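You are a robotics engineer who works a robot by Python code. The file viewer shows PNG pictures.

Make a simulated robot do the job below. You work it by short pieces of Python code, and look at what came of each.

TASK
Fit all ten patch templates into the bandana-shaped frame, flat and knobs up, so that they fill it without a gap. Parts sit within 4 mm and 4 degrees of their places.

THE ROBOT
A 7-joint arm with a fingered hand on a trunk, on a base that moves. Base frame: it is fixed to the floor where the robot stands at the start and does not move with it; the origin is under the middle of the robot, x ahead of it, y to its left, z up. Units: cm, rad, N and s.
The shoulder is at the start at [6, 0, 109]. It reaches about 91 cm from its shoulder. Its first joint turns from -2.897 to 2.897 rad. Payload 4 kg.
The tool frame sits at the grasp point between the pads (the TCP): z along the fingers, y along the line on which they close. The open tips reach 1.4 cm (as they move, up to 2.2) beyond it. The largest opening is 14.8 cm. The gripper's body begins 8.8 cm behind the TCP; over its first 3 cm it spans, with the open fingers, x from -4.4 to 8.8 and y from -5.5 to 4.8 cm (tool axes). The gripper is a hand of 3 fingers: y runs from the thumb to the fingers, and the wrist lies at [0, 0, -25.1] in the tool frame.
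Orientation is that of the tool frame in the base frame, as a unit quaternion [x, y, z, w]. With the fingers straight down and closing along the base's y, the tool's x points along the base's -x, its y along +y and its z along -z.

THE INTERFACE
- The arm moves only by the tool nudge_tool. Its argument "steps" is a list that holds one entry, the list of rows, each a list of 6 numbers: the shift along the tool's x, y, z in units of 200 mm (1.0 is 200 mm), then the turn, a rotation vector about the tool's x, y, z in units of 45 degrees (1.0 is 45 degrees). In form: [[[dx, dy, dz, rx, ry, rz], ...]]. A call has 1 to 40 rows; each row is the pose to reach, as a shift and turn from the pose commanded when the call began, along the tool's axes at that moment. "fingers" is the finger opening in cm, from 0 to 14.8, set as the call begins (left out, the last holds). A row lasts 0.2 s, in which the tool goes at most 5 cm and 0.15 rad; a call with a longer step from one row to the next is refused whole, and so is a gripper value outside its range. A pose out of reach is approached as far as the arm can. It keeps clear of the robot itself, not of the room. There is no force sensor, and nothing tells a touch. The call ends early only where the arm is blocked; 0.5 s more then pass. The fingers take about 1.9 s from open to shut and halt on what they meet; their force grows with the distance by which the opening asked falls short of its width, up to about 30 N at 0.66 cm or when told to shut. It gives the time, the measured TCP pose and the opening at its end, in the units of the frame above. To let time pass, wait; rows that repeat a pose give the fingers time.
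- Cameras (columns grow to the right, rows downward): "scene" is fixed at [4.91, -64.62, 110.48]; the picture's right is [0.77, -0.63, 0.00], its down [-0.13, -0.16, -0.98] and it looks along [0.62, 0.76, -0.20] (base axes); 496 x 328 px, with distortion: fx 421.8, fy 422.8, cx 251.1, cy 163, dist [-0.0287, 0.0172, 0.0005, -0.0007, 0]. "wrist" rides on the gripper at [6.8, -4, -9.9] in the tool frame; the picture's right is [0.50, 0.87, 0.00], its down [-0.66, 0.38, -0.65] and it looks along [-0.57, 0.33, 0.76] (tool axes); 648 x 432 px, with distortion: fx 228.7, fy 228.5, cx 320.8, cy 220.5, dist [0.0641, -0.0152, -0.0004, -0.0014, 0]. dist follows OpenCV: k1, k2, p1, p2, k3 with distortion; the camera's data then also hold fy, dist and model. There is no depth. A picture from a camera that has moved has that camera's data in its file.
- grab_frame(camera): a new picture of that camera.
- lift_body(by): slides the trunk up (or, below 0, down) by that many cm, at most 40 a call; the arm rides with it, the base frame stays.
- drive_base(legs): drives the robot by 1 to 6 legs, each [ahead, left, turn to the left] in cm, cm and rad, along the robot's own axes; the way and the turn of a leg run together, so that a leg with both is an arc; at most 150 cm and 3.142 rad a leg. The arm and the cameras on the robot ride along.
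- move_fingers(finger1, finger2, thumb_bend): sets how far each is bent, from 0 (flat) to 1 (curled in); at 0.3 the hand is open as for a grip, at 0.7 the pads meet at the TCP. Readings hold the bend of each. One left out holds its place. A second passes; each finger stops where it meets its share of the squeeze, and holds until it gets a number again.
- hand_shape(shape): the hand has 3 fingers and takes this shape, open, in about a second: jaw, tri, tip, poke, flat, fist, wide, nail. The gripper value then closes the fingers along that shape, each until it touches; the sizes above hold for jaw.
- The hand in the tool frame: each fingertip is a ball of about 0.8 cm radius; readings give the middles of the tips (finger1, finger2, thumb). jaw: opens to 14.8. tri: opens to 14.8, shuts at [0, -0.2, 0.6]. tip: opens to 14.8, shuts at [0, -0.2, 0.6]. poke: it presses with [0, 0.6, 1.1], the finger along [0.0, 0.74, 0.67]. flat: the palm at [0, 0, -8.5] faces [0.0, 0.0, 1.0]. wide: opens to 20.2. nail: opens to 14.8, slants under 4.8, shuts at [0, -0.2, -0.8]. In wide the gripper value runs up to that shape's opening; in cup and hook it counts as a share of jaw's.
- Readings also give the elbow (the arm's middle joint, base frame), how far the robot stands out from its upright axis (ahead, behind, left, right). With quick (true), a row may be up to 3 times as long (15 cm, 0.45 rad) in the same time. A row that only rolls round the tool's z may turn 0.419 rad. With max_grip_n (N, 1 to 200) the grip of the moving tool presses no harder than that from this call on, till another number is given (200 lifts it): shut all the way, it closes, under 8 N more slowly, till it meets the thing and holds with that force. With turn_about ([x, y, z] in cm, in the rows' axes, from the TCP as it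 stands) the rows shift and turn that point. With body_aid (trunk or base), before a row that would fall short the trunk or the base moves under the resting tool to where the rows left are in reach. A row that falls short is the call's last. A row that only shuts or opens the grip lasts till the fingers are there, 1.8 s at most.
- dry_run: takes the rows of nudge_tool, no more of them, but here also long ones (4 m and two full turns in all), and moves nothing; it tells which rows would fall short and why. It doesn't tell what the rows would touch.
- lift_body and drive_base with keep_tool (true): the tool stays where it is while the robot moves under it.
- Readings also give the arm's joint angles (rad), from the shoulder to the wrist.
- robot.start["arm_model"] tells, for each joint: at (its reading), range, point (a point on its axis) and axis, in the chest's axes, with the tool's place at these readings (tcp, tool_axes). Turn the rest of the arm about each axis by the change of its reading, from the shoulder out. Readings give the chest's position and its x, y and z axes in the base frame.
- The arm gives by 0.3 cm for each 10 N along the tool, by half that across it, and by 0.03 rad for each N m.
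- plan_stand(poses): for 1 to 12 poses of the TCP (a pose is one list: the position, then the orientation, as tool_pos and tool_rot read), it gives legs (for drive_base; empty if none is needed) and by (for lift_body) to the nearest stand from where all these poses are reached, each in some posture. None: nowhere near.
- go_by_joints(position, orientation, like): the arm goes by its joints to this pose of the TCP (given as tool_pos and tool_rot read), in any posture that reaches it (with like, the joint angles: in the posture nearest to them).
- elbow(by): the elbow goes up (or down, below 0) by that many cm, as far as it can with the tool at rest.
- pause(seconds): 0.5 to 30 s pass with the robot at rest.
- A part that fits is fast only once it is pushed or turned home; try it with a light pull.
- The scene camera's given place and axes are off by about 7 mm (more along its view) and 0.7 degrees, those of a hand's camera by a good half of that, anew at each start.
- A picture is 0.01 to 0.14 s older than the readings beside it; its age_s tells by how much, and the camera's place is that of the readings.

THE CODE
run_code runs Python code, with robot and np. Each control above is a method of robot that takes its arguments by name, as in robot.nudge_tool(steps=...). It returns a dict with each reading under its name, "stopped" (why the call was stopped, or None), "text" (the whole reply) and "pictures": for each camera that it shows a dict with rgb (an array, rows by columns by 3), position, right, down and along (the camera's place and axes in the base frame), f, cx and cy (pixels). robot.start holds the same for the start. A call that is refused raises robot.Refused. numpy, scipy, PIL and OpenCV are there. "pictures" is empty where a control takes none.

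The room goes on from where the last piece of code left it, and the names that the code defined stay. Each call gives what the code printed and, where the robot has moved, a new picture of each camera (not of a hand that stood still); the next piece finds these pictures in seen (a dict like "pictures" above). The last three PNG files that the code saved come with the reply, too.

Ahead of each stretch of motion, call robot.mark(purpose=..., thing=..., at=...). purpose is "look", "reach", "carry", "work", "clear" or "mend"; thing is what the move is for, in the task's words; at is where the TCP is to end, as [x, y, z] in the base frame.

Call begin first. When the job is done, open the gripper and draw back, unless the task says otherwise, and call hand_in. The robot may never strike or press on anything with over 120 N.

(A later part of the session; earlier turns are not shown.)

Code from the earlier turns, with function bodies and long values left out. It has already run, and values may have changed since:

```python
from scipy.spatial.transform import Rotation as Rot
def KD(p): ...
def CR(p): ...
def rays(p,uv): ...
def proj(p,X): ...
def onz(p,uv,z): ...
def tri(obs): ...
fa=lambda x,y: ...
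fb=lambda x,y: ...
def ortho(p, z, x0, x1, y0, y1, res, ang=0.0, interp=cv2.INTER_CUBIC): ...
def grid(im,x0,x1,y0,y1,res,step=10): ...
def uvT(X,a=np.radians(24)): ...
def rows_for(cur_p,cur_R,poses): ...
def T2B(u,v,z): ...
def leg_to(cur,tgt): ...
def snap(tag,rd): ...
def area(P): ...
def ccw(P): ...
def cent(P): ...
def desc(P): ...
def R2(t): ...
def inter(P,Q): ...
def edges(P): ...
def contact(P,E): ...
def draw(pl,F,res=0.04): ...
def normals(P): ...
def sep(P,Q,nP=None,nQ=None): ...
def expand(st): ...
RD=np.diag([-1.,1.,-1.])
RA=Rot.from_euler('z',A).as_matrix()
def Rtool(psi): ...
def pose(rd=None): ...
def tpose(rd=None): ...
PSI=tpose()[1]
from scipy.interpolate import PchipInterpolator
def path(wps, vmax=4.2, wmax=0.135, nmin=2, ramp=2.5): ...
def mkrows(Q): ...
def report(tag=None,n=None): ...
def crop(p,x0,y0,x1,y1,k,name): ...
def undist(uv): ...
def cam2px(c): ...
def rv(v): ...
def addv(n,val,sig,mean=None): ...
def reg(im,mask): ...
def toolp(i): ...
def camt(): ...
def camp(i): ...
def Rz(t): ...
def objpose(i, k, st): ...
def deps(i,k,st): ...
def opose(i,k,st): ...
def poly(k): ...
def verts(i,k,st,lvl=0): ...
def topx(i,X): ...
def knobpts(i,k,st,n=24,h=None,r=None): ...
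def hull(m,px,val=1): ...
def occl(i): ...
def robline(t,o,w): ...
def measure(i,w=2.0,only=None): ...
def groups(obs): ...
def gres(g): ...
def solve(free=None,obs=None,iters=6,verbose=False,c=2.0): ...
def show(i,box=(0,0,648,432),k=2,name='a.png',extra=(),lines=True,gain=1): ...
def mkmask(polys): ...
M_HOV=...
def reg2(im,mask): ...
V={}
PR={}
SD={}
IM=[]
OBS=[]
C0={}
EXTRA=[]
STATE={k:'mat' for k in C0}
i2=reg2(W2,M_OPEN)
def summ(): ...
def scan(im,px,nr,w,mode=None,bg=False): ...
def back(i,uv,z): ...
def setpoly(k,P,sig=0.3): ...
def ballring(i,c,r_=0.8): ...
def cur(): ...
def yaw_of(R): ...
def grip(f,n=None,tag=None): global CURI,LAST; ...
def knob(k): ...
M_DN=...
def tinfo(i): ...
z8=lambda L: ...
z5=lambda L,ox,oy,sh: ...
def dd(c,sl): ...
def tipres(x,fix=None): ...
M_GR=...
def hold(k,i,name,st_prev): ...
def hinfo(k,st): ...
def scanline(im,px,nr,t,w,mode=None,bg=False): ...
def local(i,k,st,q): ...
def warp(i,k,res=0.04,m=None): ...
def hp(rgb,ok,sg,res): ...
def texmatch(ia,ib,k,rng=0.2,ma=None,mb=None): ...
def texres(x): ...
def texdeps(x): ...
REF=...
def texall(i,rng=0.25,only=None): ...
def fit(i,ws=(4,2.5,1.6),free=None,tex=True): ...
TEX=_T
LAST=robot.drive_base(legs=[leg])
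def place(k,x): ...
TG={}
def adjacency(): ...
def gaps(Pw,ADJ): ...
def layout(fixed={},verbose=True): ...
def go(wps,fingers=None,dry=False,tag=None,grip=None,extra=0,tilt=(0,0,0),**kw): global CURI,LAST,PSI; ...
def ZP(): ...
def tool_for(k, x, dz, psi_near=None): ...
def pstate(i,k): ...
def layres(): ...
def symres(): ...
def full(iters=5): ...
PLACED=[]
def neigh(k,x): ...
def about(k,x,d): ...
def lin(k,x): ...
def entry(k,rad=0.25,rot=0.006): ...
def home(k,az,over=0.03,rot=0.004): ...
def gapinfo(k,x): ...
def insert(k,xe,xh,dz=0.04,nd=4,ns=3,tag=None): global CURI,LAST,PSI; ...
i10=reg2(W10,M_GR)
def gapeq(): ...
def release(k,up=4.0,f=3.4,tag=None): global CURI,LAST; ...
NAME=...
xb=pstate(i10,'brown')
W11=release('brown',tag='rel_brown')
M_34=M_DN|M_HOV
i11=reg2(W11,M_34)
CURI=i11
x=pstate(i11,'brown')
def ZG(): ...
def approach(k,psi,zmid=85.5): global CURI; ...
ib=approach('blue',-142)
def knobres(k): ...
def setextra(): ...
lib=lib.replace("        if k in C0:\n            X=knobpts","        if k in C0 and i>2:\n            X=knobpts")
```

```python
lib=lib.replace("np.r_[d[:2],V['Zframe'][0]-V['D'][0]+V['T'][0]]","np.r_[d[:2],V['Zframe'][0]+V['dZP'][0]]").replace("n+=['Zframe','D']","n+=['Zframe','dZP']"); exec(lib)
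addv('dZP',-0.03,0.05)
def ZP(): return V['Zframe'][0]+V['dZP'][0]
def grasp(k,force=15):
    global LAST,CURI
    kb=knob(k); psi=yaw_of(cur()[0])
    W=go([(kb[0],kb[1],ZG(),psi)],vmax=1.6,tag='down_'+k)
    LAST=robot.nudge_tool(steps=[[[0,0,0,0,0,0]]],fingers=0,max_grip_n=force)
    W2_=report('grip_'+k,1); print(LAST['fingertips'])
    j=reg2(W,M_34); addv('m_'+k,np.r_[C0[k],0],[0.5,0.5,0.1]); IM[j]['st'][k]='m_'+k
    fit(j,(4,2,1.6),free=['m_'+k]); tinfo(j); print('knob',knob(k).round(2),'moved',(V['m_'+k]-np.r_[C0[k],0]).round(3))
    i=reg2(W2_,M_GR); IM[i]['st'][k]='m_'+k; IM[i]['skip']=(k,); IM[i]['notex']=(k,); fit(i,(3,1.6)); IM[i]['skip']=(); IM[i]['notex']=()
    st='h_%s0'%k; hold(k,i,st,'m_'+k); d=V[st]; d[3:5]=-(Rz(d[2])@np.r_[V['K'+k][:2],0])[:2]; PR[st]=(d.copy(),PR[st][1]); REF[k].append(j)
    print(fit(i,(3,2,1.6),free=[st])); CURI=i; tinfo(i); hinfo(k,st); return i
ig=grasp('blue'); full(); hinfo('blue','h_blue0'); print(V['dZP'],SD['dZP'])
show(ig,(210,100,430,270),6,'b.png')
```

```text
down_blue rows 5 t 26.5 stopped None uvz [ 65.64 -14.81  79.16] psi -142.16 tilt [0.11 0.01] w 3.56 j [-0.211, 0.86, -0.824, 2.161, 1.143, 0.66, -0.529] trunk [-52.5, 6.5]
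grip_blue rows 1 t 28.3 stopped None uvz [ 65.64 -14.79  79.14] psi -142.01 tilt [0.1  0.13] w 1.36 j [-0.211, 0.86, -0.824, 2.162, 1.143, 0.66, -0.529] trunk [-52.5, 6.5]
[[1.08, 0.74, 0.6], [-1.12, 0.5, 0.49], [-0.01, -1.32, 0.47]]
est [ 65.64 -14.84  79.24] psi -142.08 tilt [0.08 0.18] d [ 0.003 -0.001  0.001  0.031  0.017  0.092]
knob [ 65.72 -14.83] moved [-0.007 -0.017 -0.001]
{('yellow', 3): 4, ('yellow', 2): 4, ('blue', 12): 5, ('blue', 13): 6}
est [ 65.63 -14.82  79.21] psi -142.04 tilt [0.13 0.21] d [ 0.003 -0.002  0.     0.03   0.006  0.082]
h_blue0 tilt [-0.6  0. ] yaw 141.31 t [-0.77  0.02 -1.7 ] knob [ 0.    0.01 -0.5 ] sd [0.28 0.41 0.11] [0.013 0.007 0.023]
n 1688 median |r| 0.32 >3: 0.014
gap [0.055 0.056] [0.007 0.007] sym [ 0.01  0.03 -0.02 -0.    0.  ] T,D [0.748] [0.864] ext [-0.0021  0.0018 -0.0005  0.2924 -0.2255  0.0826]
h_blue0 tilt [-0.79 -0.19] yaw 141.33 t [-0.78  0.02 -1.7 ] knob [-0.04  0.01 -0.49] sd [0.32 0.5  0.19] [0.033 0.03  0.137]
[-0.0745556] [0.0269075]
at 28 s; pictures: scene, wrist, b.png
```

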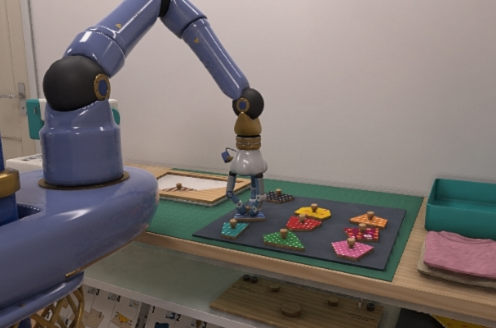

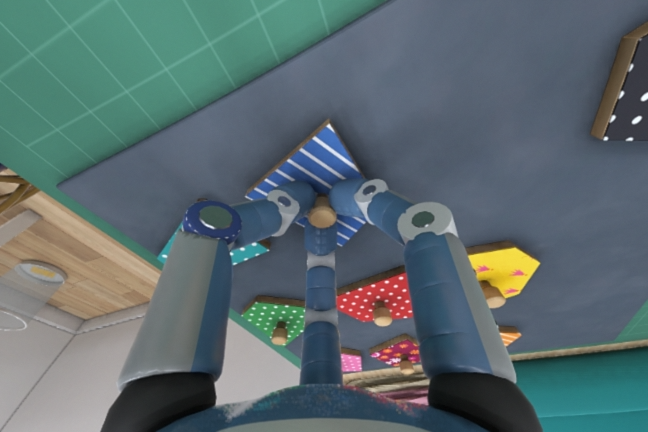

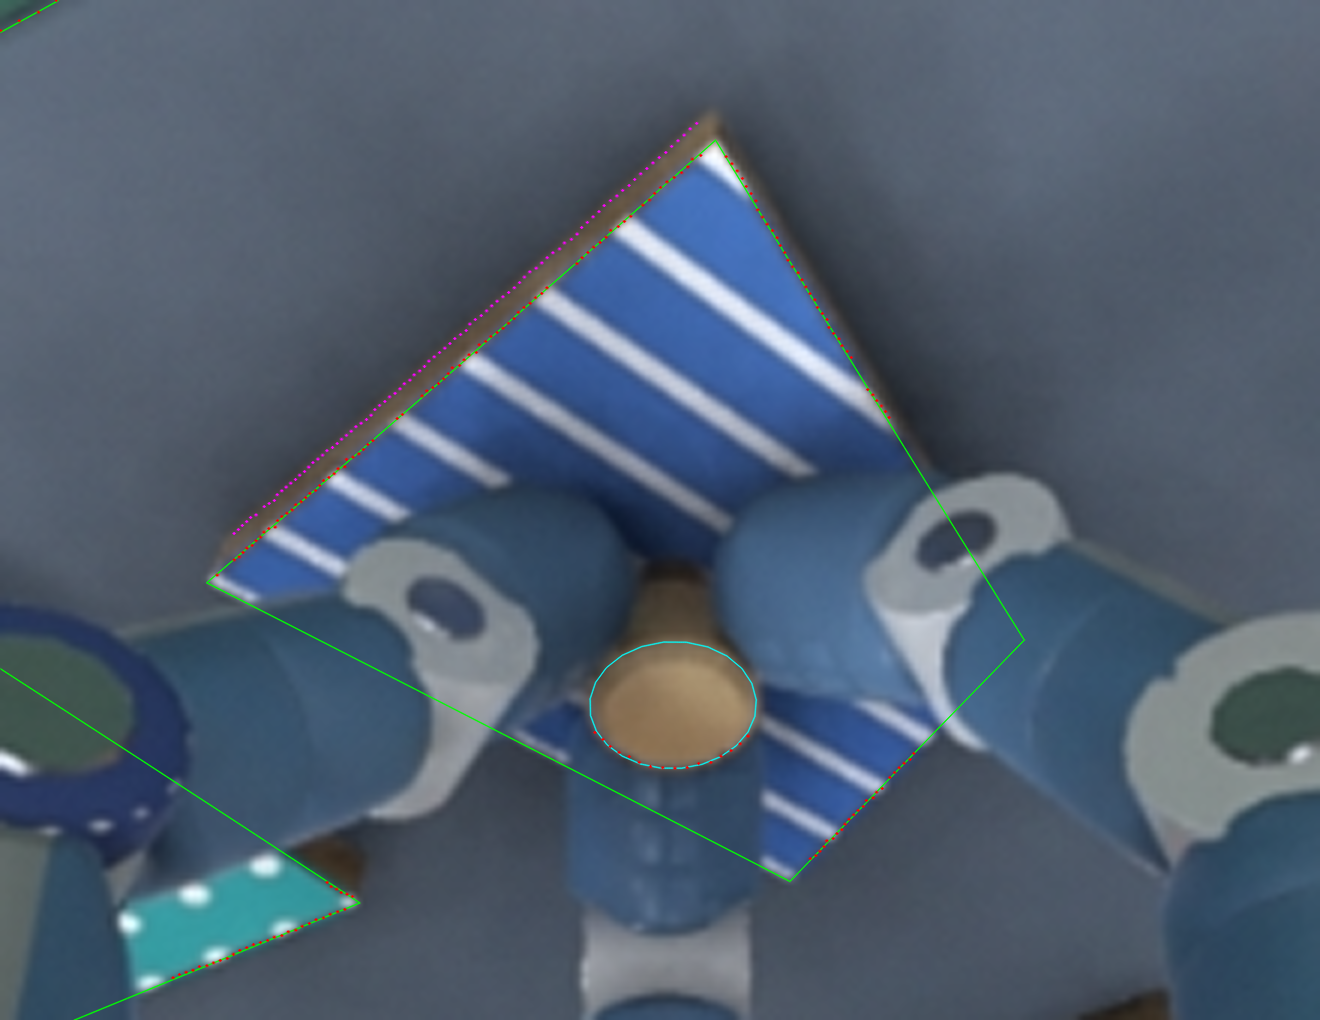

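```python
CMD=[x.copy() for x in toolp(ig)]
def send(P,tag=None,dry=False,**args):
    global LAST,CURI,CMD,PSI
    R,p=CMD; rows=rows_for(p,R,P)
    if dry: return len(rows),robot.dry_run(steps=[rows])['text']
    LAST=robot.nudge_tool(steps=[rows],**args); CURI=None
    for q in P:
        CMD=[q[1],np.array(q[0],float)]; PSI=yaw_of(q[1])
    if LAST['stopped']: print('STOPPED',LAST['text'])
    W=report(tag,len(rows))
    if W is not None: W['cmd']=[x.copy() for x in CMD]
    return W
def path(wps,vmax=4.4,wmax=0.14,nmin=2,up=2.5,down=(0.06,0.16,0.3,0.5,0.75)):
    W=np.array(wps,float)
    seg=np.maximum(np.linalg.norm(np.diff(W[:,:3],axis=0),axis=1)/vmax,np.abs(np.diff(W[:,3]))/wmax)+1e-6
    t=np.r_[0,np.cumsum(seg)]
    f=PchipInterpolator(t,W) if len(W)>2 else (lambda x:W[0]+(W[1]-W[0])*(np.asarray(x)/t[-1])[:,None])
    tt=np.linspace(0,t[-1],600); Q=f(tt)
    ds=np.maximum(np.linalg.norm(np.diff(Q[:,:3],axis=0),axis=1)/vmax,np.abs(np.diff(Q[:,3]))/wmax); S=np.r_[0,np.cumsum(ds)]; n=nmin
    while True:
        w=np.minimum(1,(np.arange(n)+0.8)/up); dn=np.r_[down,np.ones(60)][:n][::-1]; w=np.minimum(w,dn)
        if w.sum()>=S[-1]: break
        n+=1
    return f(np.interp(np.cumsum(w)/w.sum()*S[-1],S,tt))
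def go(wps,fingers=None,dry=False,tag=None,tilt=(0,0,0),**kw):
    R,p=CMD; psi=yaw_of(R)
    Q=path([np.r_[p,psi]]+[np.array(w,float) for w in wps],**kw); n=len(Q)
    tl=Rot.from_matrix(R@(Rz(psi)@RD).T).as_rotvec(); t1=np.array(tilt,float)
    P=[(q[:3],rv(tl+(t1-tl)*(j+1)/n)@Rz(q[3])@RD) for j,q in enumerate(Q)]
    return send(P,tag,dry,**({} if fingers is None else {'fingers':fingers}))
def cerr(i):
    R,p=toolp(i); Rc,pc=IM[i]['cmd']; print('actual-cmd',(p-pc).round(3),np.degrees(Rot.from_matrix(R@Rc.T).as_rotvec()).round(2))
def carry(k,dpsi,xe,dz=1.25,zt=85.0):
    global CURI
    R,p=CMD; ps0=yaw_of(R); w,tl=tool_for(k,xe,dz,psi_near=ps0+np.radians(dpsi)); dp=w[3]-ps0; d=w[:2]-p[:2]
    robot.mark(purpose='carry',thing=NAME[k],at=[float(x) for x in RA@(w[:3]-[0,0,dz])])
    wps=[np.r_[p[:2],p[2]+1.6,ps0],np.r_[p[:2]+0.06*d,83.6,ps0+0.08*dp],np.r_[p[:2]+0.5*d,zt,ps0+0.5*dp],np.r_[p[:2]+0.97*d,84.0,ps0+0.96*dp],np.r_[w[:2],w[2]+1.5,w[3]],w]
    n,txt=go(wps,dry=True,tilt=tl)
    if not txt.startswith('every') or n>40: print(n,txt); return
    W=go(wps,tilt=tl,tag='hov_'+k); return look(k,W)
def look(k,W,low=False):
    global CURI
    old=STATE[k]; st=old[:-1]+str(int(old[-1])+1); addv(st,V[old],[0.006,0.006,0.02,0.05,0.05,0.04] if not low else [0.02,0.02,0.03,0.08,0.08,0.08]); STATE[k]=st
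    i=reg2(W,M_GR); IM[i]['low']=low; print(fit(i,(4,2,1.6),free=[st])); CURI=i
    tinfo(i); cerr(i); hinfo(k,st); x=pstate(i,k); gapinfo(k,x); return i
xe=entry('blue',0.22); ih=carry('blue',148,xe)
show(ih,(60,0,600,330),2.6)
```

```text
entry [-0.135  0.176 -0.002  0.187]
hov_blue rows 24 t 33.4 stopped None uvz [90.24  5.21 80.8 ] psi 6.77 tilt [-0.14  0.6 ] w 1.37 j [-0.258, 1.051, -0.396, 1.246, 0.442, 0.934, -1.897] trunk [-52.5, 6.5]
{('brown', 3): 12, ('blue', 12): 5, ('blue', 13): 6}
est [90.22  5.29 80.89] psi 6.71 tilt [-0.16  0.51] d [-0.     0.    -0.002 -0.01   0.131  0.093]
actual-cmd [ 0.227 -0.019  0.07 ] [-0.25 -0.12 -0.3 ]
h_blue1 tilt [-0.23 -0.35] yaw 142.3 t [-0.81 -0.01 -1.69] knob [-0.07 -0.01 -0.49] sd [0.21 0.27 0.11] [0.011 0.007 0.02 ]
blue off target [0.068 0.131] yaw 0.57 height 1.326 corners [1.31 1.36 1.34 1.3 ]
blue0-frame5 -0.048 0.015; blue3-frame4 0.177 0.215
at 33 s; pictures: scene, wrist, a.png
```

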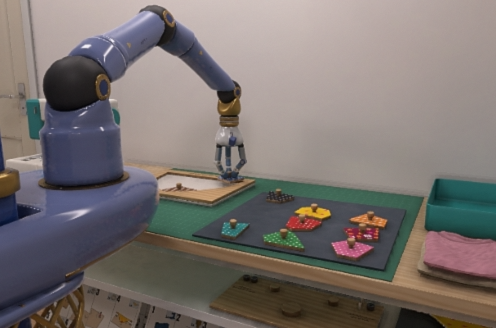

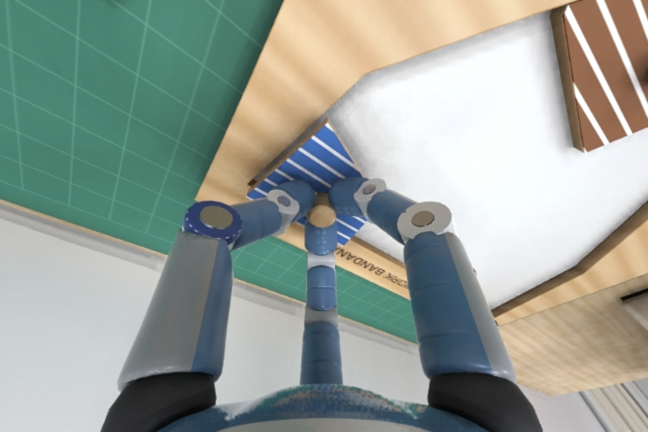

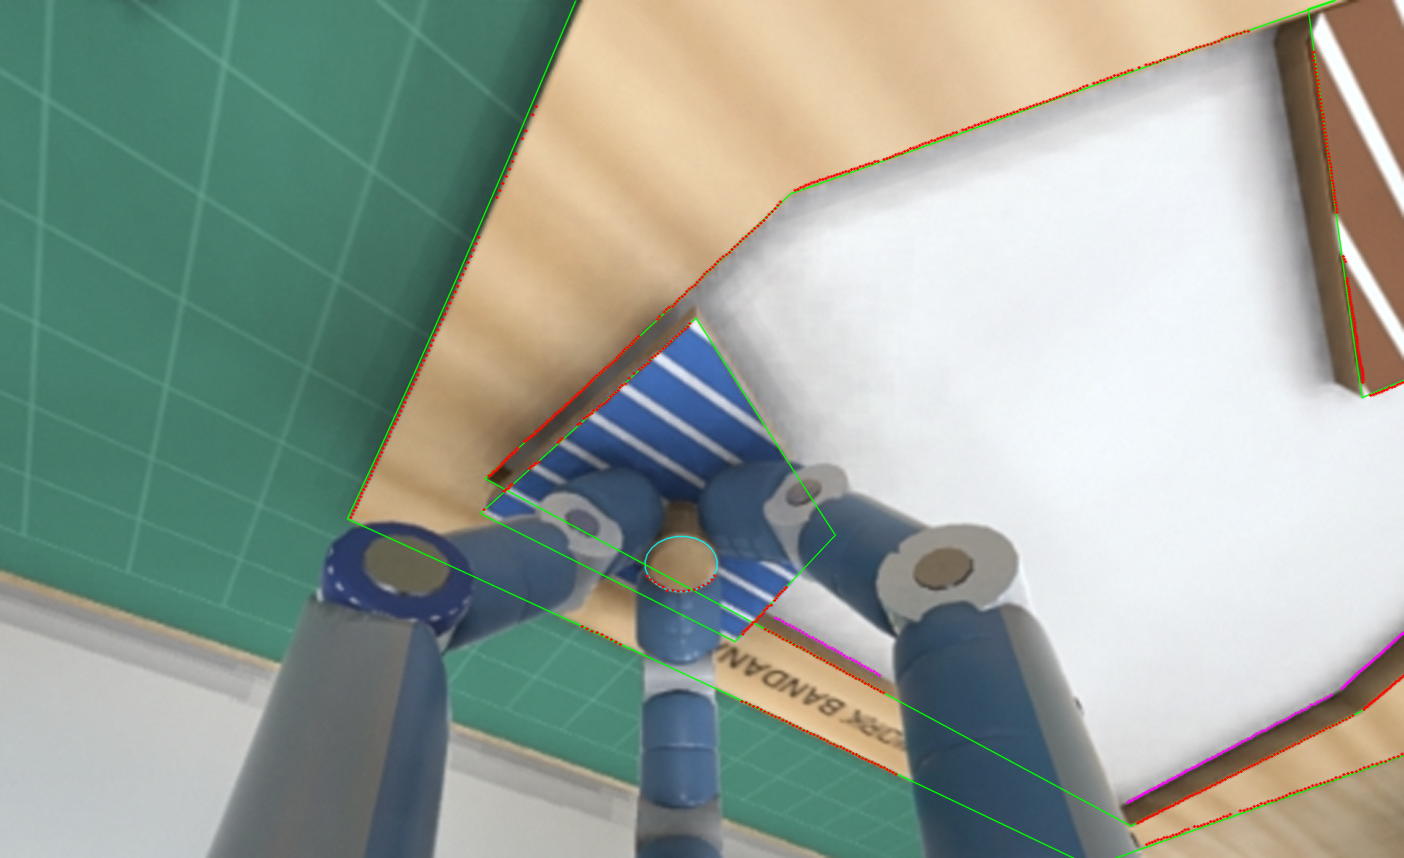

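```python
full(); measure(ih,1.6); texall(ih,0.12); full(3); x=pstate(ih,'blue'); gapinfo('blue',x); cerr(ih); print(V['dZP'])
def unbias(i):
    R,p=toolp(i); Rc,pc=IM[i]['cmd']; dR=Rc@R.T; dp=pc-p
    return lambda w,tl:(w[:3]+dp,dR@rv(tl)@Rz(w[3])@RD)
def insert(k,xe,xh,dz=0.03,nd=4,ns=2):
    i=CURI; ub=unbias(i); R,p=toolp(i); we,tl=tool_for(k,xe,dz); wh,_=tool_for(k,xh,dz); P=[]
    for f in (0.0,0.12,0.4,0.72,0.95):
        P.append(ub(np.r_[we[:2],p[2]+(we[2]-p[2])*f,we[3]],tl))
    for f in (0.4,0.8,1.0): P.append(ub(we+(wh-we)*f,tl))
    W=send(P,'in_'+k); return look(k,W,low=True)
xe=entry('blue',0.22); xh=home('blue',-50)
ii=insert('blue',xe,xh)
show(ii,(210,90,430,270),6,lines=False,gain=1.3); show(ii,(210,90,430,270),6,'b.png')
```

```text
n 1757 median |r| 0.32 >3: 0.014
gap [0.058 0.06 ] [0.006 0.006] sym [-0.    0.02 -0.01 -0.01  0.01] T,D [0.747] [0.867] ext [-0.0018  0.0015 -0.0008  0.2783 -0.192   0.1063]
n 1757 median |r| 0.34 >3: 0.011
gap [0.058 0.06 ] [0.006 0.006] sym [-0.    0.02 -0.01 -0.01  0.01] T,D [0.748] [0.867] ext [-0.0018  0.0015 -0.0008  0.2758 -0.1925  0.1059]
blue off target [0.082 0.115] yaw 0.56 height 1.321 corners [1.31 1.34 1.33 1.3 ]
blue0-frame5 -0.057 0.006; blue3-frame4 0.170 0.200
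actual-cmd [ 0.243 -0.068  0.062] [-0.24 -0.05 -0.22]
[-0.04808275]
entry [-0.132  0.179 -0.002  0.188]
home [ 0.053 -0.058 -0.   ] gaps [-0.    0.01  0.02 -0.  ]
in_blue rows 8 t 35.3 stopped None uvz [90.11  5.01 79.58] psi 6.3 tilt [-0.16  0.49] w 1.38 j [-0.251, 1.073, -0.386, 1.243, 0.445, 0.913, -1.894] trunk [-52.5, 6.5]
{('brown', 3): 7, ('blue', 12): 5, ('blue', 13): 6}
est [90.2   5.1  79.55] psi 6.24 tilt [-0.24  0.52] d [ 0.001  0.001 -0.001  0.024  0.079  0.029]
actual-cmd [ 0.217 -0.021  0.02 ] [-0.   -0.13 -0.2 ]
h_blue2 tilt [-0.2  -0.46] yaw 142.34 t [-0.79 -0.   -1.72] knob [-0.07  0.01 -0.51] sd [0.3  0.52 0.16] [0.019 0.024 0.034]
blue off target [ 0.062 -0.02 ] yaw 0.09 height -0.033 corners [-0.05  0.   -0.02 -0.06]
blue0-frame5 -0.014 0.006; blue3-frame4 0.051 0.043
at 35 s; pictures: scene, wrist, a.png, b.png
```

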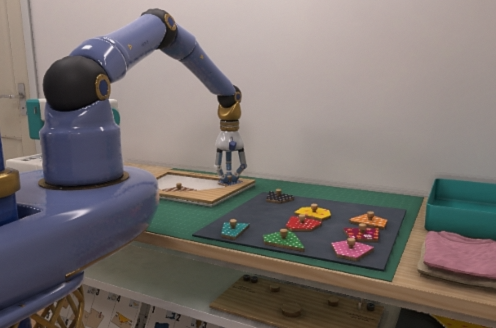

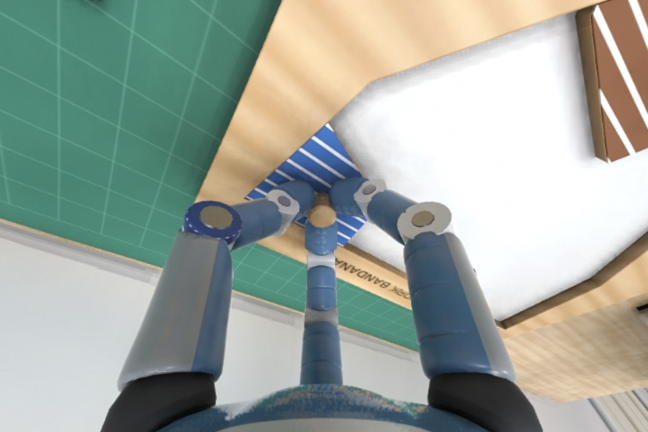

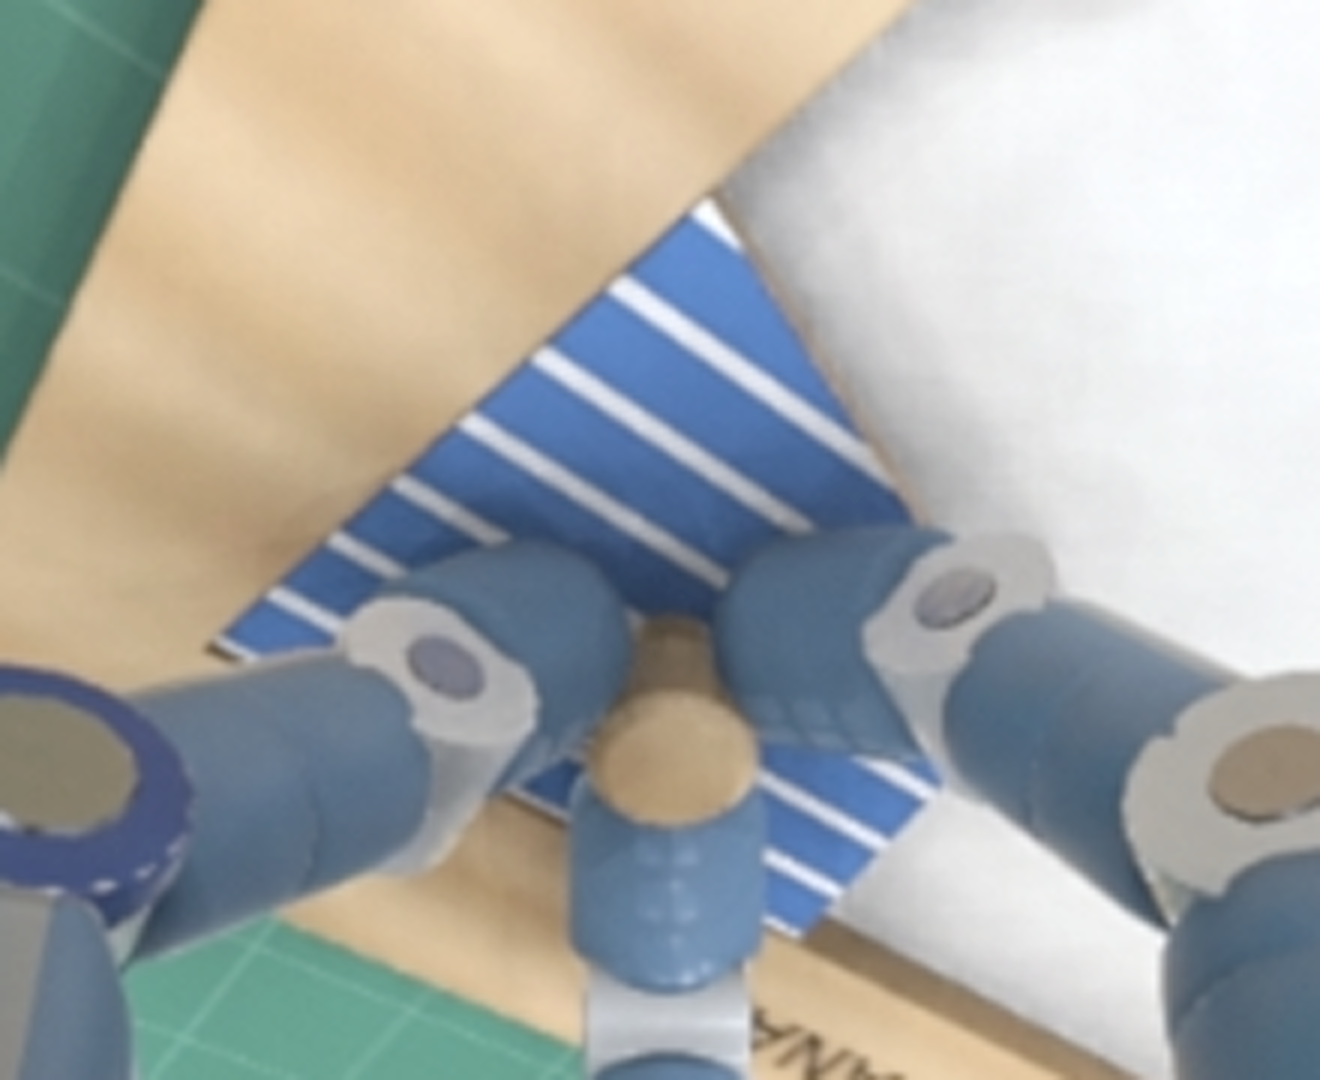

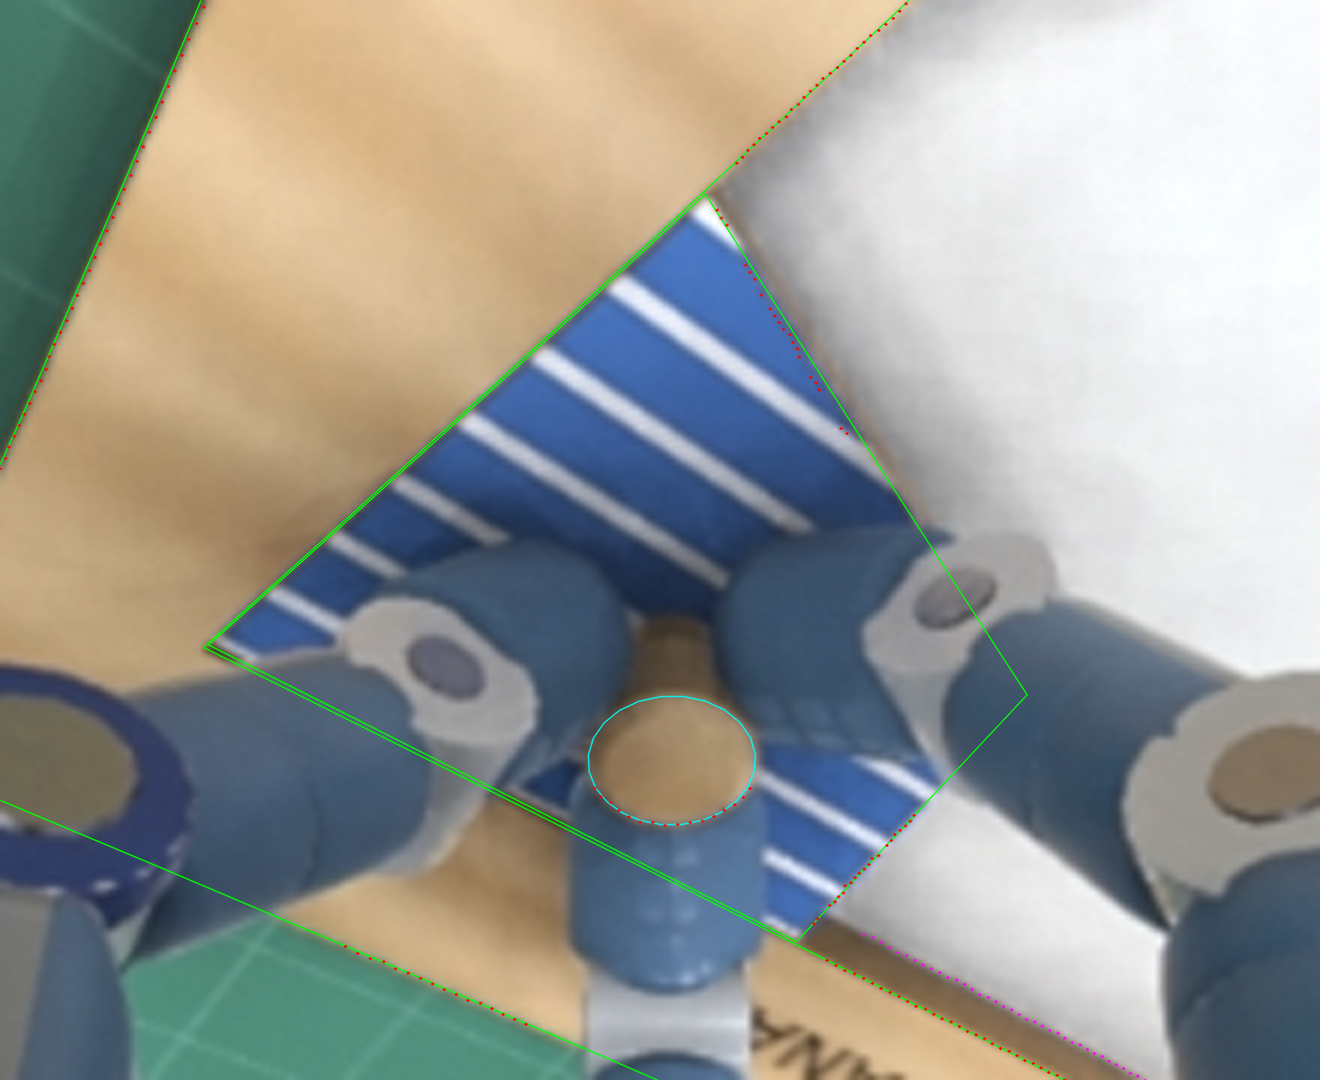

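```python
def release(k,up=4.0,f=3.4):
    global CURI
    x=pstate(CURI,k); R,p=CMD; robot.mark(purpose='clear',thing=NAME[k],at=[float(x) for x in RA@(p+[0,0,up])])
    W=send([(p+[0,0,h],R) for h in (0,0,0.1*up,0.42*up,0.8*up,up)],'rel_'+k,fingers=f)
    for n in PLACED:
        old=STATE[n]; st='p_%s_%s'%(n,k); addv(st,V[old],[0.04,0.04,0.006]); STATE[n]=st; LINK.append((old,st))
    addv('p_'+k,x,[0.3,0.3,0.05]); STATE[k]='p_'+k; PLACED.append(k); setextra()
    i=reg2(W,M_34); print(fit(i,(3,2,1.6),free=[STATE[n] for n in PLACED])); CURI=i; cerr(i); full(3)
    for n in PLACED: x=pstate(i,n)
    gapinfo(k,x); return i
LINK=[]
def setextra():
    EXTRA[:]=[(layres,['gap','Pframe']+['t_'+k for k in TG]+['P'+k for k in TG]),(symres,['Pframe']),(gapeq,['gap'])]+[((lambda k=k:knobres(k)),['K'+k,'P'+k]) for k in C0]
    for a,b in LINK:
        PR[b]=(V[b].copy(),np.array([0.5,0.5,0.1])); EXTRA.append(((lambda a=a,b=b:(V[a]-V[b])/np.array([0.03,0.03,0.004])),[a,b]))
def approach(k,psi,zmid=85.5):
    global CURI
    kb=knob(k); R,p=CMD; ps0=yaw_of(R); psi=np.radians(psi)
    robot.mark(purpose='reach',thing=NAME[k],at=[float(x) for x in T2B(kb[0],kb[1],ZG())])
    wps=[((p[0]+kb[0])/2,(p[1]+kb[1])/2,zmid,(ps0+psi)/2),(kb[0],kb[1],84.0,psi)]
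    n,txt=go(wps,dry=True,down=(0.15,0.4,0.7))
    if not txt.startswith('every'): print(txt); return
    W=go(wps,tag='hover_'+k,down=(0.15,0.4,0.7)); i=reg2(W,M_34); CURI=i
    fit(i,(5,2.5,1.6)); REF[k]=[i]; measure(i,2.5,only=[k]); full(3); measure(i,1.6); tinfo(i); cerr(i); return i
ir=release('blue'); show(ir,(210,60,430,240),6,'a.png',lines=False)
ia=approach('green',0); print(desc(poly('green')))
show(ia,(210,60,450,250),6,'b.png')
```

```text
blue off target [ 0.062 -0.02 ] yaw 0.09 height -0.033 corners [-0.05  0.   -0.02 -0.06]
rel_blue rows 6 t 37.8 stopped None uvz [90.21  5.   83.39] psi 6.16 tilt [-0.55  0.2 ] w 3.38 j [-0.26, 1.007, -0.4, 1.243, 0.412, 0.983, -1.873] trunk [-52.5, 6.5]
{('brown', 3): 14, ('blue', 12): 15, ('blue', 13): 4}
actual-cmd [ 0.233 -0.011 -0.055] [-0.26  0.19 -0.13]
n 1906 median |r| 0.34 >3: 0.012
gap [0.06  0.063] [0.006 0.006] sym [-0.    0.01  0.    0.    0.  ] T,D [0.747] [0.871] ext [-0.0017  0.0016 -0.0006  0.2685 -0.1771  0.1046]
brown off target [-0.03   0.022] yaw -0.08 height 0.0 corners [0. 0. 0. 0. 0.]
blue off target [ 0.061 -0.07 ] yaw -0.14 height 0.0 corners [0. 0. 0. 0.]
blue0-frame5 0.002 -0.001; blue3-frame4 0.014 -0.014
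hover_green rows 14 t 41.0 stopped None uvz [ 55.54 -28.54  84.4 ] psi -0.32 tilt [ 0.04 -0.36] w 3.39 j [0.7, 0.539, -0.276, 2.135, 0.297, 0.497, -2.756] trunk [-52.5, 6.5]
n 2166 median |r| 0.35 >3: 0.012
gap [0.062 0.064] [0.006 0.006] sym [0.   0.01 0.   0.   0.  ] T,D [0.755] [0.871] ext [-0.0018  0.0016 -0.0008  0.2671 -0.1766  0.1003]
est [ 55.59 -28.51  84.3 ] psi -0.17 tilt [ 0.19 -0.26] d [ 0.001 -0.002  0.002  0.015  0.025  0.017]
actual-cmd [ 0.011 -0.117  0.301] [-0.26 -0.19 -0.17]
<114> 3.19 <120> 8.83 <54> 8.12 <155> 2.33 <97> 6.17
at 41 s; pictures: scene, wrist, a.png, b.png
```

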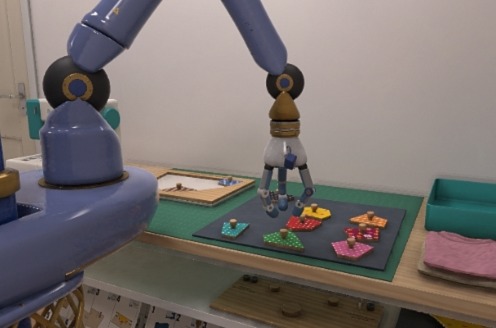

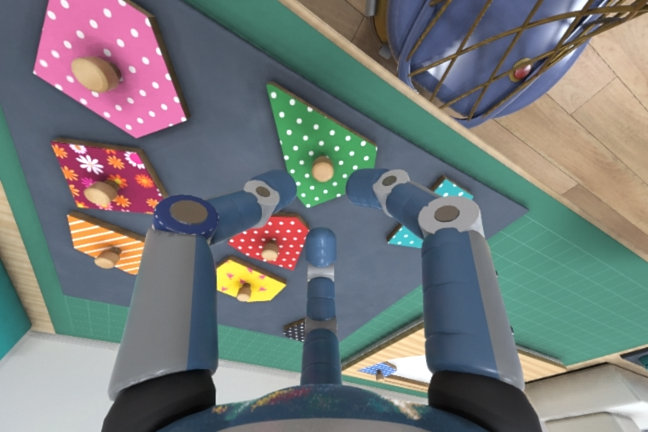

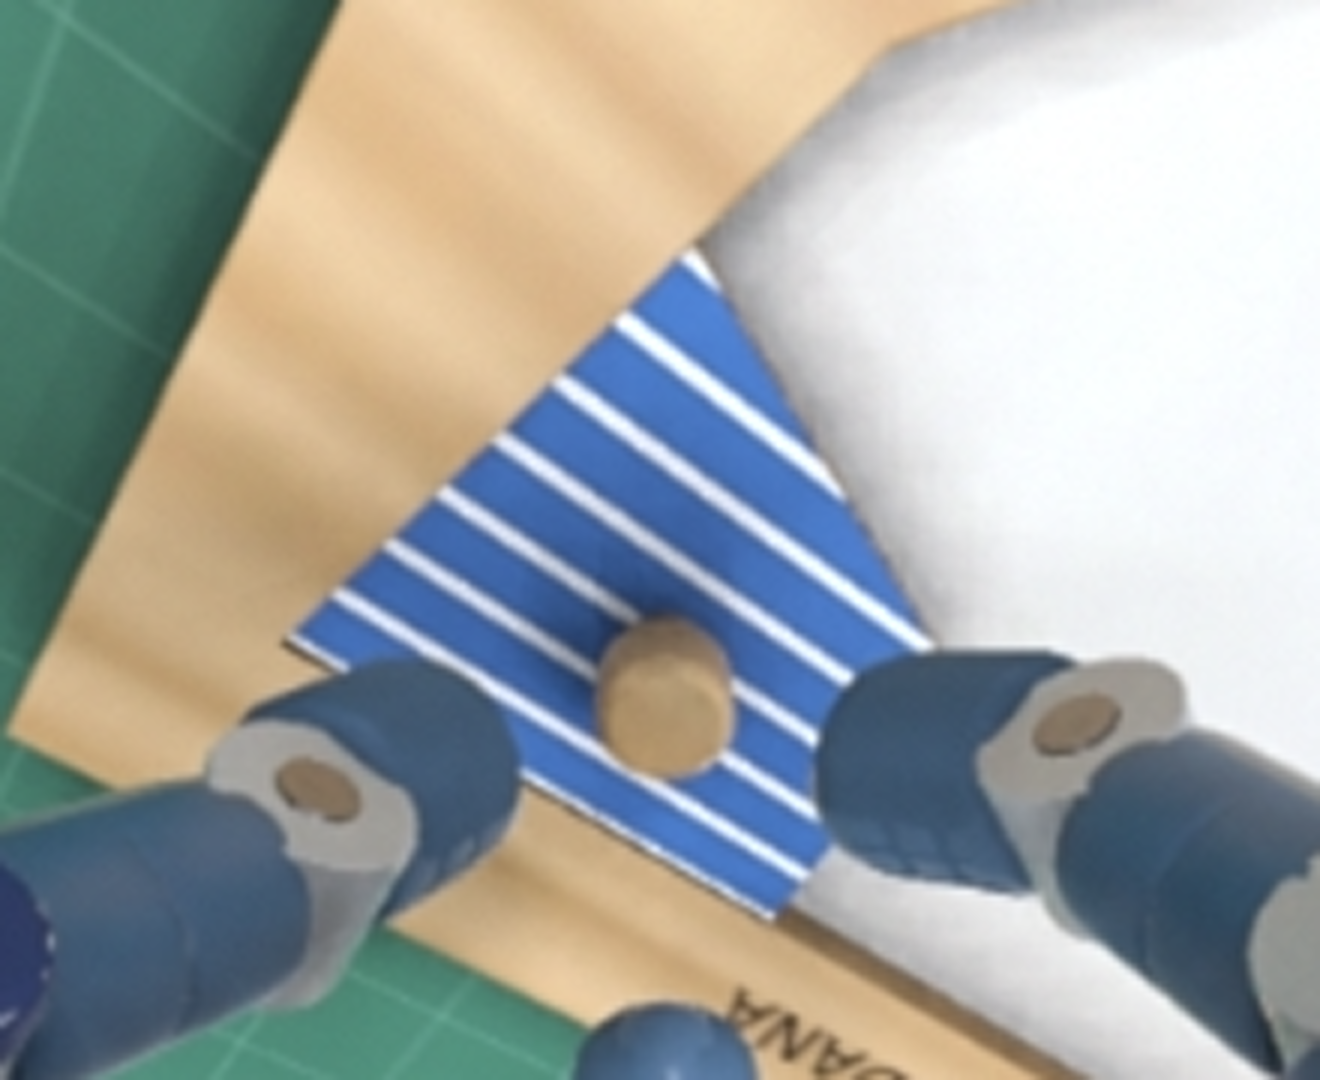

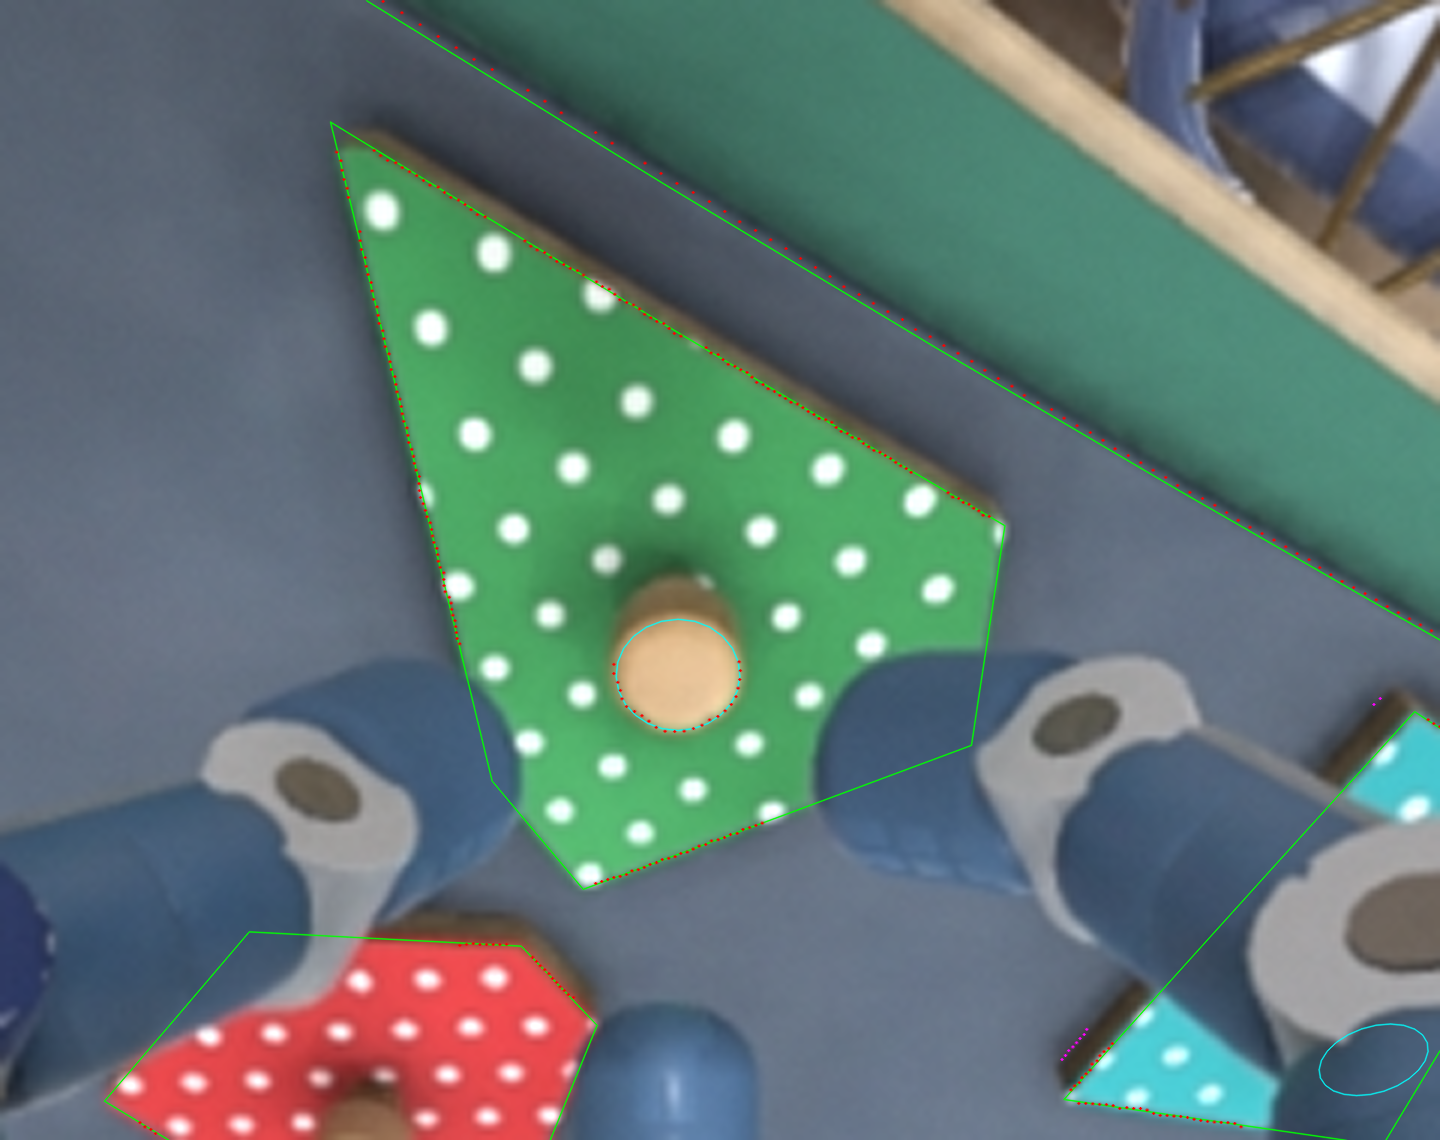

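```python
z6=lambda L,ox,oy:[(ox+(x+.5)/6-.5,oy+(y+.5)/6-.5) for x,y in L]
CH={'green':back(ia,z6([(339,152),(371,146)],210,60),V['Zmat'][0]+V['T'][0])[:,:2]-C0['green']}
cw=CH['green']@R2(TG['green'][2]).T+TG['green'][:2]; Pb=place('brown',TG['brown']); n,d=normals(Pb); print(cw,cw@n[2]-d[2],Pb[2],Pb[3])
REF['pink']=[ia]; REF['mag']=[i2,ia]
def grasp(k,force=15):
    global LAST,CURI
    kb=knob(k); psi=yaw_of(CMD[0]); R,p=toolp(CURI); e=0.5*(p-CMD[1]); z=ZG()-0.08
    W=go([(kb[0]-e[0],kb[1]-e[1],z,psi)],vmax=1.8,down=(0.25,0.55,0.85),tag='down_'+k)
    j=reg2(W,M_34); addv('m_'+k,np.r_[C0[k],0],[0.5,0.5,0.1]); IM[j]['st'][k]='m_'+k
    fit(j,(4,2,1.6),free=['m_'+k]); tinfo(j); cerr(j); print('knob',knob(k).round(2),'moved',(V['m_'+k]-np.r_[C0[k],0]).round(3))
    off=toolp(j)[1]-np.r_[knob(k),z]; CURI=j
    if abs(off[2])>0.25 or np.hypot(*off[:2])>0.35: print('OFF',off); return None
    return close(k,j,force)
def close(k,j,force=15):
    global CURI
    W2_=send([(CMD[1],CMD[0])],'grip_'+k,fingers=0,max_grip_n=force); print(LAST['fingertips'])
    i=reg2(W2_,M_GR); IM[i]['st'][k]='m_'+k; IM[i]['skip']=(k,); IM[i]['notex']=(k,); fit(i,(3,1.6)); IM[i]['skip']=(); IM[i]['notex']=()
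    st='h_%s0'%k; hold(k,i,st,'m_'+k); d=V[st]; d[3:5]=-(Rz(d[2])@np.r_[V['K'+k][:2],0])[:2]; PR[st]=(d.copy(),PR[st][1]); REF[k].append(j)
    print(fit(i,(3,2,1.6),free=[st])); CURI=i; tinfo(i); hinfo(k,st); return i
ig=grasp('green')
if ig: show(ig,(190,60,450,270),5,'b.png')
```

```text
[[77.71556932  7.94936551]
 [77.91287352  8.23722104]] [0.00052107 0.13420723] [77.71081506  7.9293383 ] [79.44668423 16.16399903]
down_green rows 5 t 42.4 stopped None uvz [ 55.73 -28.54  79.53] psi -0.32 tilt [ 0.04 -0.36] w 3.39 j [0.829, 0.654, -0.12, 2.122, 0.199, 0.37, -2.665] trunk [-52.5, 6.5]
est [ 55.79 -28.51  79.57] psi -0.28 tilt [ 0.1  -0.24] d [ 0.002 -0.001  0.    -0.008  0.093  0.072]
actual-cmd [ 0.223 -0.189  0.224] [-0.24 -0.1  -0.28]
knob [ 55.57 -28.38] moved [-0.005  0.006  0.001]
grip_green rows 1 t 44.1 stopped None uvz [ 55.73 -28.53  79.55] psi -0.32 tilt [ 0.04 -0.36] w 1.16 j [0.829, 0.654, -0.12, 2.122, 0.199, 0.37, -2.665] trunk [-52.5, 6.5]
[[1.05, 0.55, 0.59], [-1.32, 0.76, 0.51], [0.04, -1.15, 0.45]]
{('red', 2): 18, ('mag', 2): 9, ('mag', 18): 12, ('teal', 2): 6, ('green', 18): 9, ('green', 19): 9, ('pink', 18): 16}
est [ 55.79 -28.52  79.56] psi -0.26 tilt [ 0.16 -0.27] d [ 0.002 -0.001  0.001 -0.003  0.076  0.046]
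h_green0 tilt [-2.27  0.45] yaw 0.89 t [ 0.48  0.39 -2.14] knob [ 0.07  0.18 -0.93] sd [0.27 0.2  0.14] [0.009 0.007 0.015]
at 44 s; pictures: scene, wrist, b.png
```

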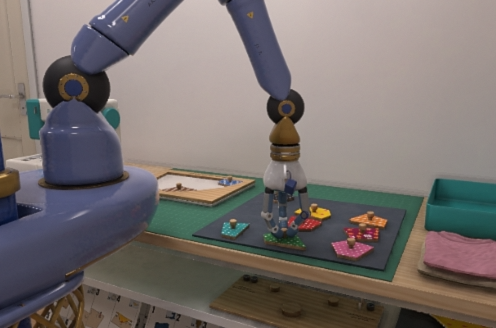

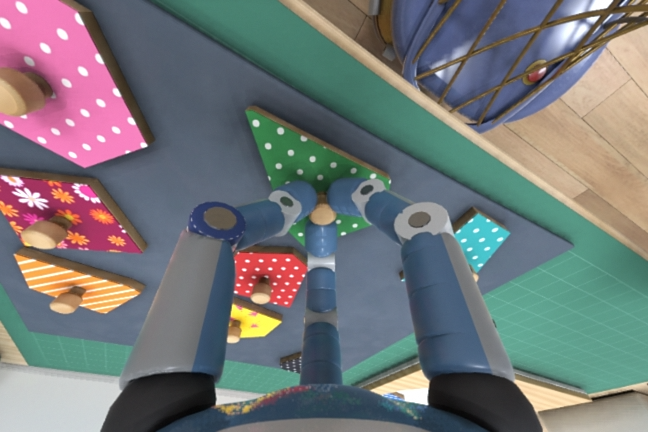

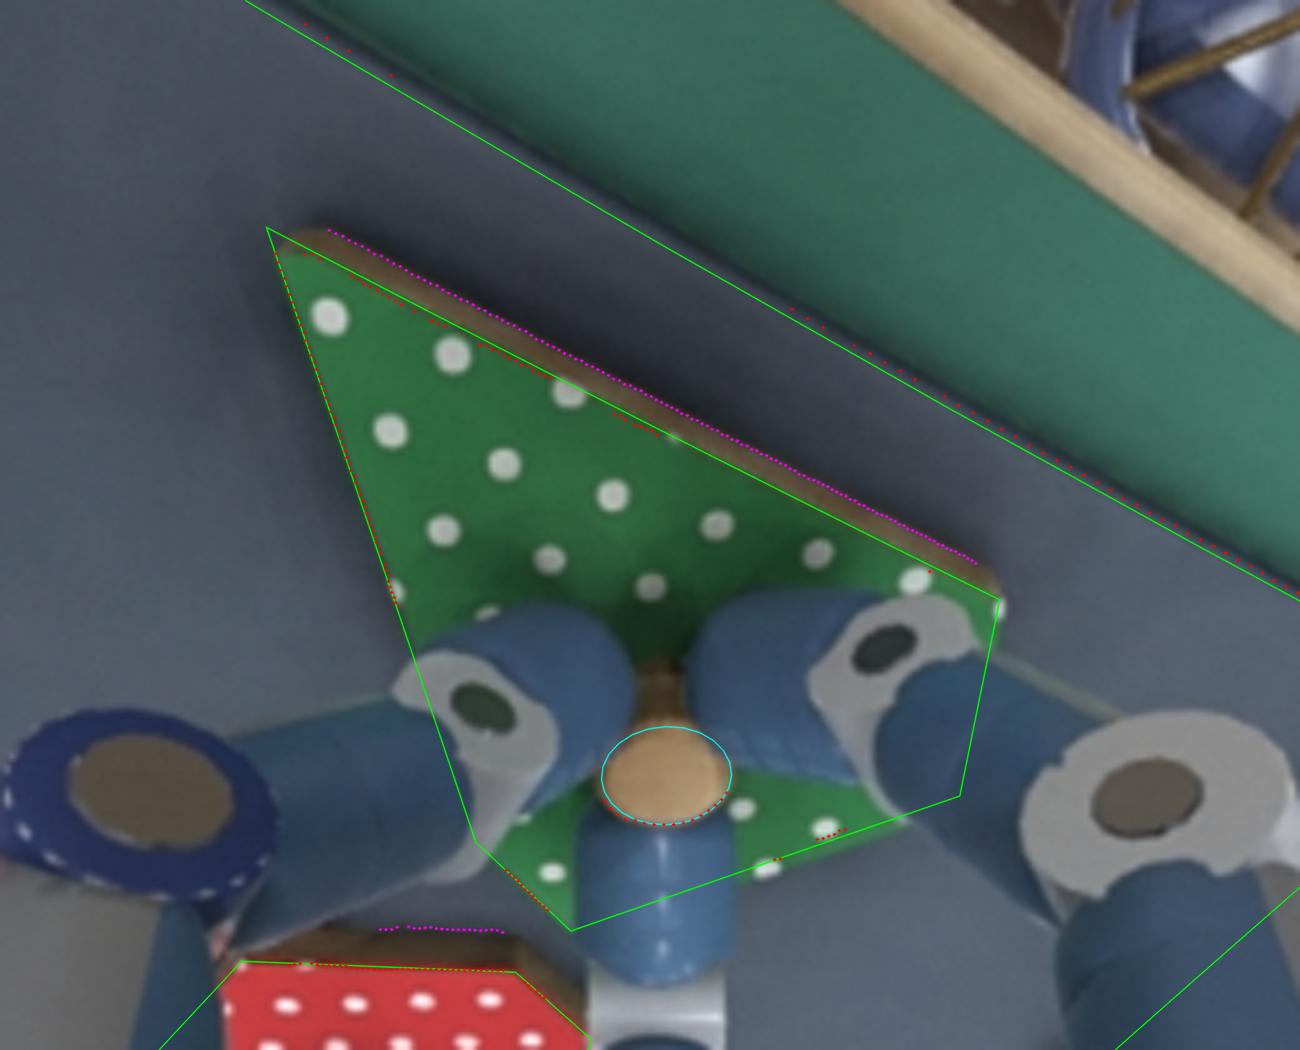

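```python
def fit(i,ws=(4,2.5,1.6),free=None,tex=True):
    free=list(free or []); hk=[k for k,s_ in IM[i]['st'].items() if s_[0]=='h' and s_ in free]; t=None
    for n_,w in enumerate(ws):
        measure(i,w)
        if hk and n_==0: OBS[:]=[o for o in OBS if not(o['i']==i and o['k'] in hk and o['e']>=0 and o['k'] not in('blue','orange','brown'))]
        if tex: t=texall(i,0.3 if n_<len(ws)-1 else 0.12)
        solve(free=['im%d'%i]+free,obs=[o for o in OBS if o['i']==i or o['st'] in free])
    return t
def refit_hold(k,i):
    st=IM[i]['st'][k]; hold(k,i,st,'m_'+k); PR[st]=(V[st].copy(),np.array([0.02,0.02,0.05,0.15,0.15,0.1]))
    print(fit(i,(2.5,2,1.6,1.6),free=[st])); hinfo(k,st); print(verts(i,k,st)[:,2].round(2),V['Zmat']+V['T'])
refit_hold('green',ig); show(ig,(190,60,450,270),5,'b.png')
for x in TEX:
    if x['b']==ig: print(x['k'],x['a'],texres(x).round(1))
```

```text
{('red', 2): 18, ('mag', 2): 9, ('mag', 18): 12, ('teal', 2): 6, ('green', 18): 9, ('green', 19): 9, ('pink', 18): 16}
h_green0 tilt [-1.89  0.41] yaw 1.06 t [ 0.47  0.4  -2.13] knob [ 0.07  0.17 -0.92] sd [0.3  0.21 0.15] [0.009 0.007 0.016]
[77.27 77.35 77.68 77.46 77.38] [77.42061212]
red 2 [ 0.9  1.1 -0.2 -0.4 -0.1 -0.  -0.3 -0.2  0.1  0.2  0.3 -0.2  0.6 -0.1
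  0.4 -0.2  0.2 -0.2 -0.6 -0.3 -0.3 -0.4 -0.2  0.5  0.3 -0.1  0.4 -1.
  0.4 -0.8 -0.2  0.5 -1.2  0.4 -1.1  0.3]
mag 2 [ 0.8 -0.4  0.3 -0.7  0.1  0.4 -0.2  0.2  0.7  1.1  0.6  0.6 -0.5 -0.2
 -0.2  0.1 -0.2  0. ]
mag 18 [ 0.2 -0.1  0.   0.   0.3 -0.   0.2  0.   0.1 -0.1 -0.   0.2  0.1  0.1
  0.   0.   0.3  0.2  0.2  0.1  0.1  0.2 -1.   1.3]
teal 2 [ 0.1 -0.4  0.4 -0.   0.2 -0.1 -1.1 -0.1 -0.1 -0.3  0.1 -0.2]
green 18 [ 0.2 -1.1 -0.   0.   1.1  0.6 -0.  -0.3  0.4 -0.2 -0.4 -1.   0.   0.9
  0.7  0.2  1.   0.5]
green 19 [-0.3 -1.  -0.2  0.3  0.9  0.3  0.5  0.  -0.1 -0.8  0.2 -1.2  0.2  0.7
  0.5  0.2  0.6  1. ]
pink 18 [ 0.1  0.7 -0.3  1.5 -0.2 -0.5  0.4 -0.   0.4 -0.1  0.1 -0.   0.4 -0.3
  0.4 -0.5  0.2 -0.   0.  -0.1  0.2  0.1  0.1  0.3  0.5  0.2 -0.3  0.1
  0.2  0.1  0.5 -0.3]
at 44 s; pictures: b.png
```

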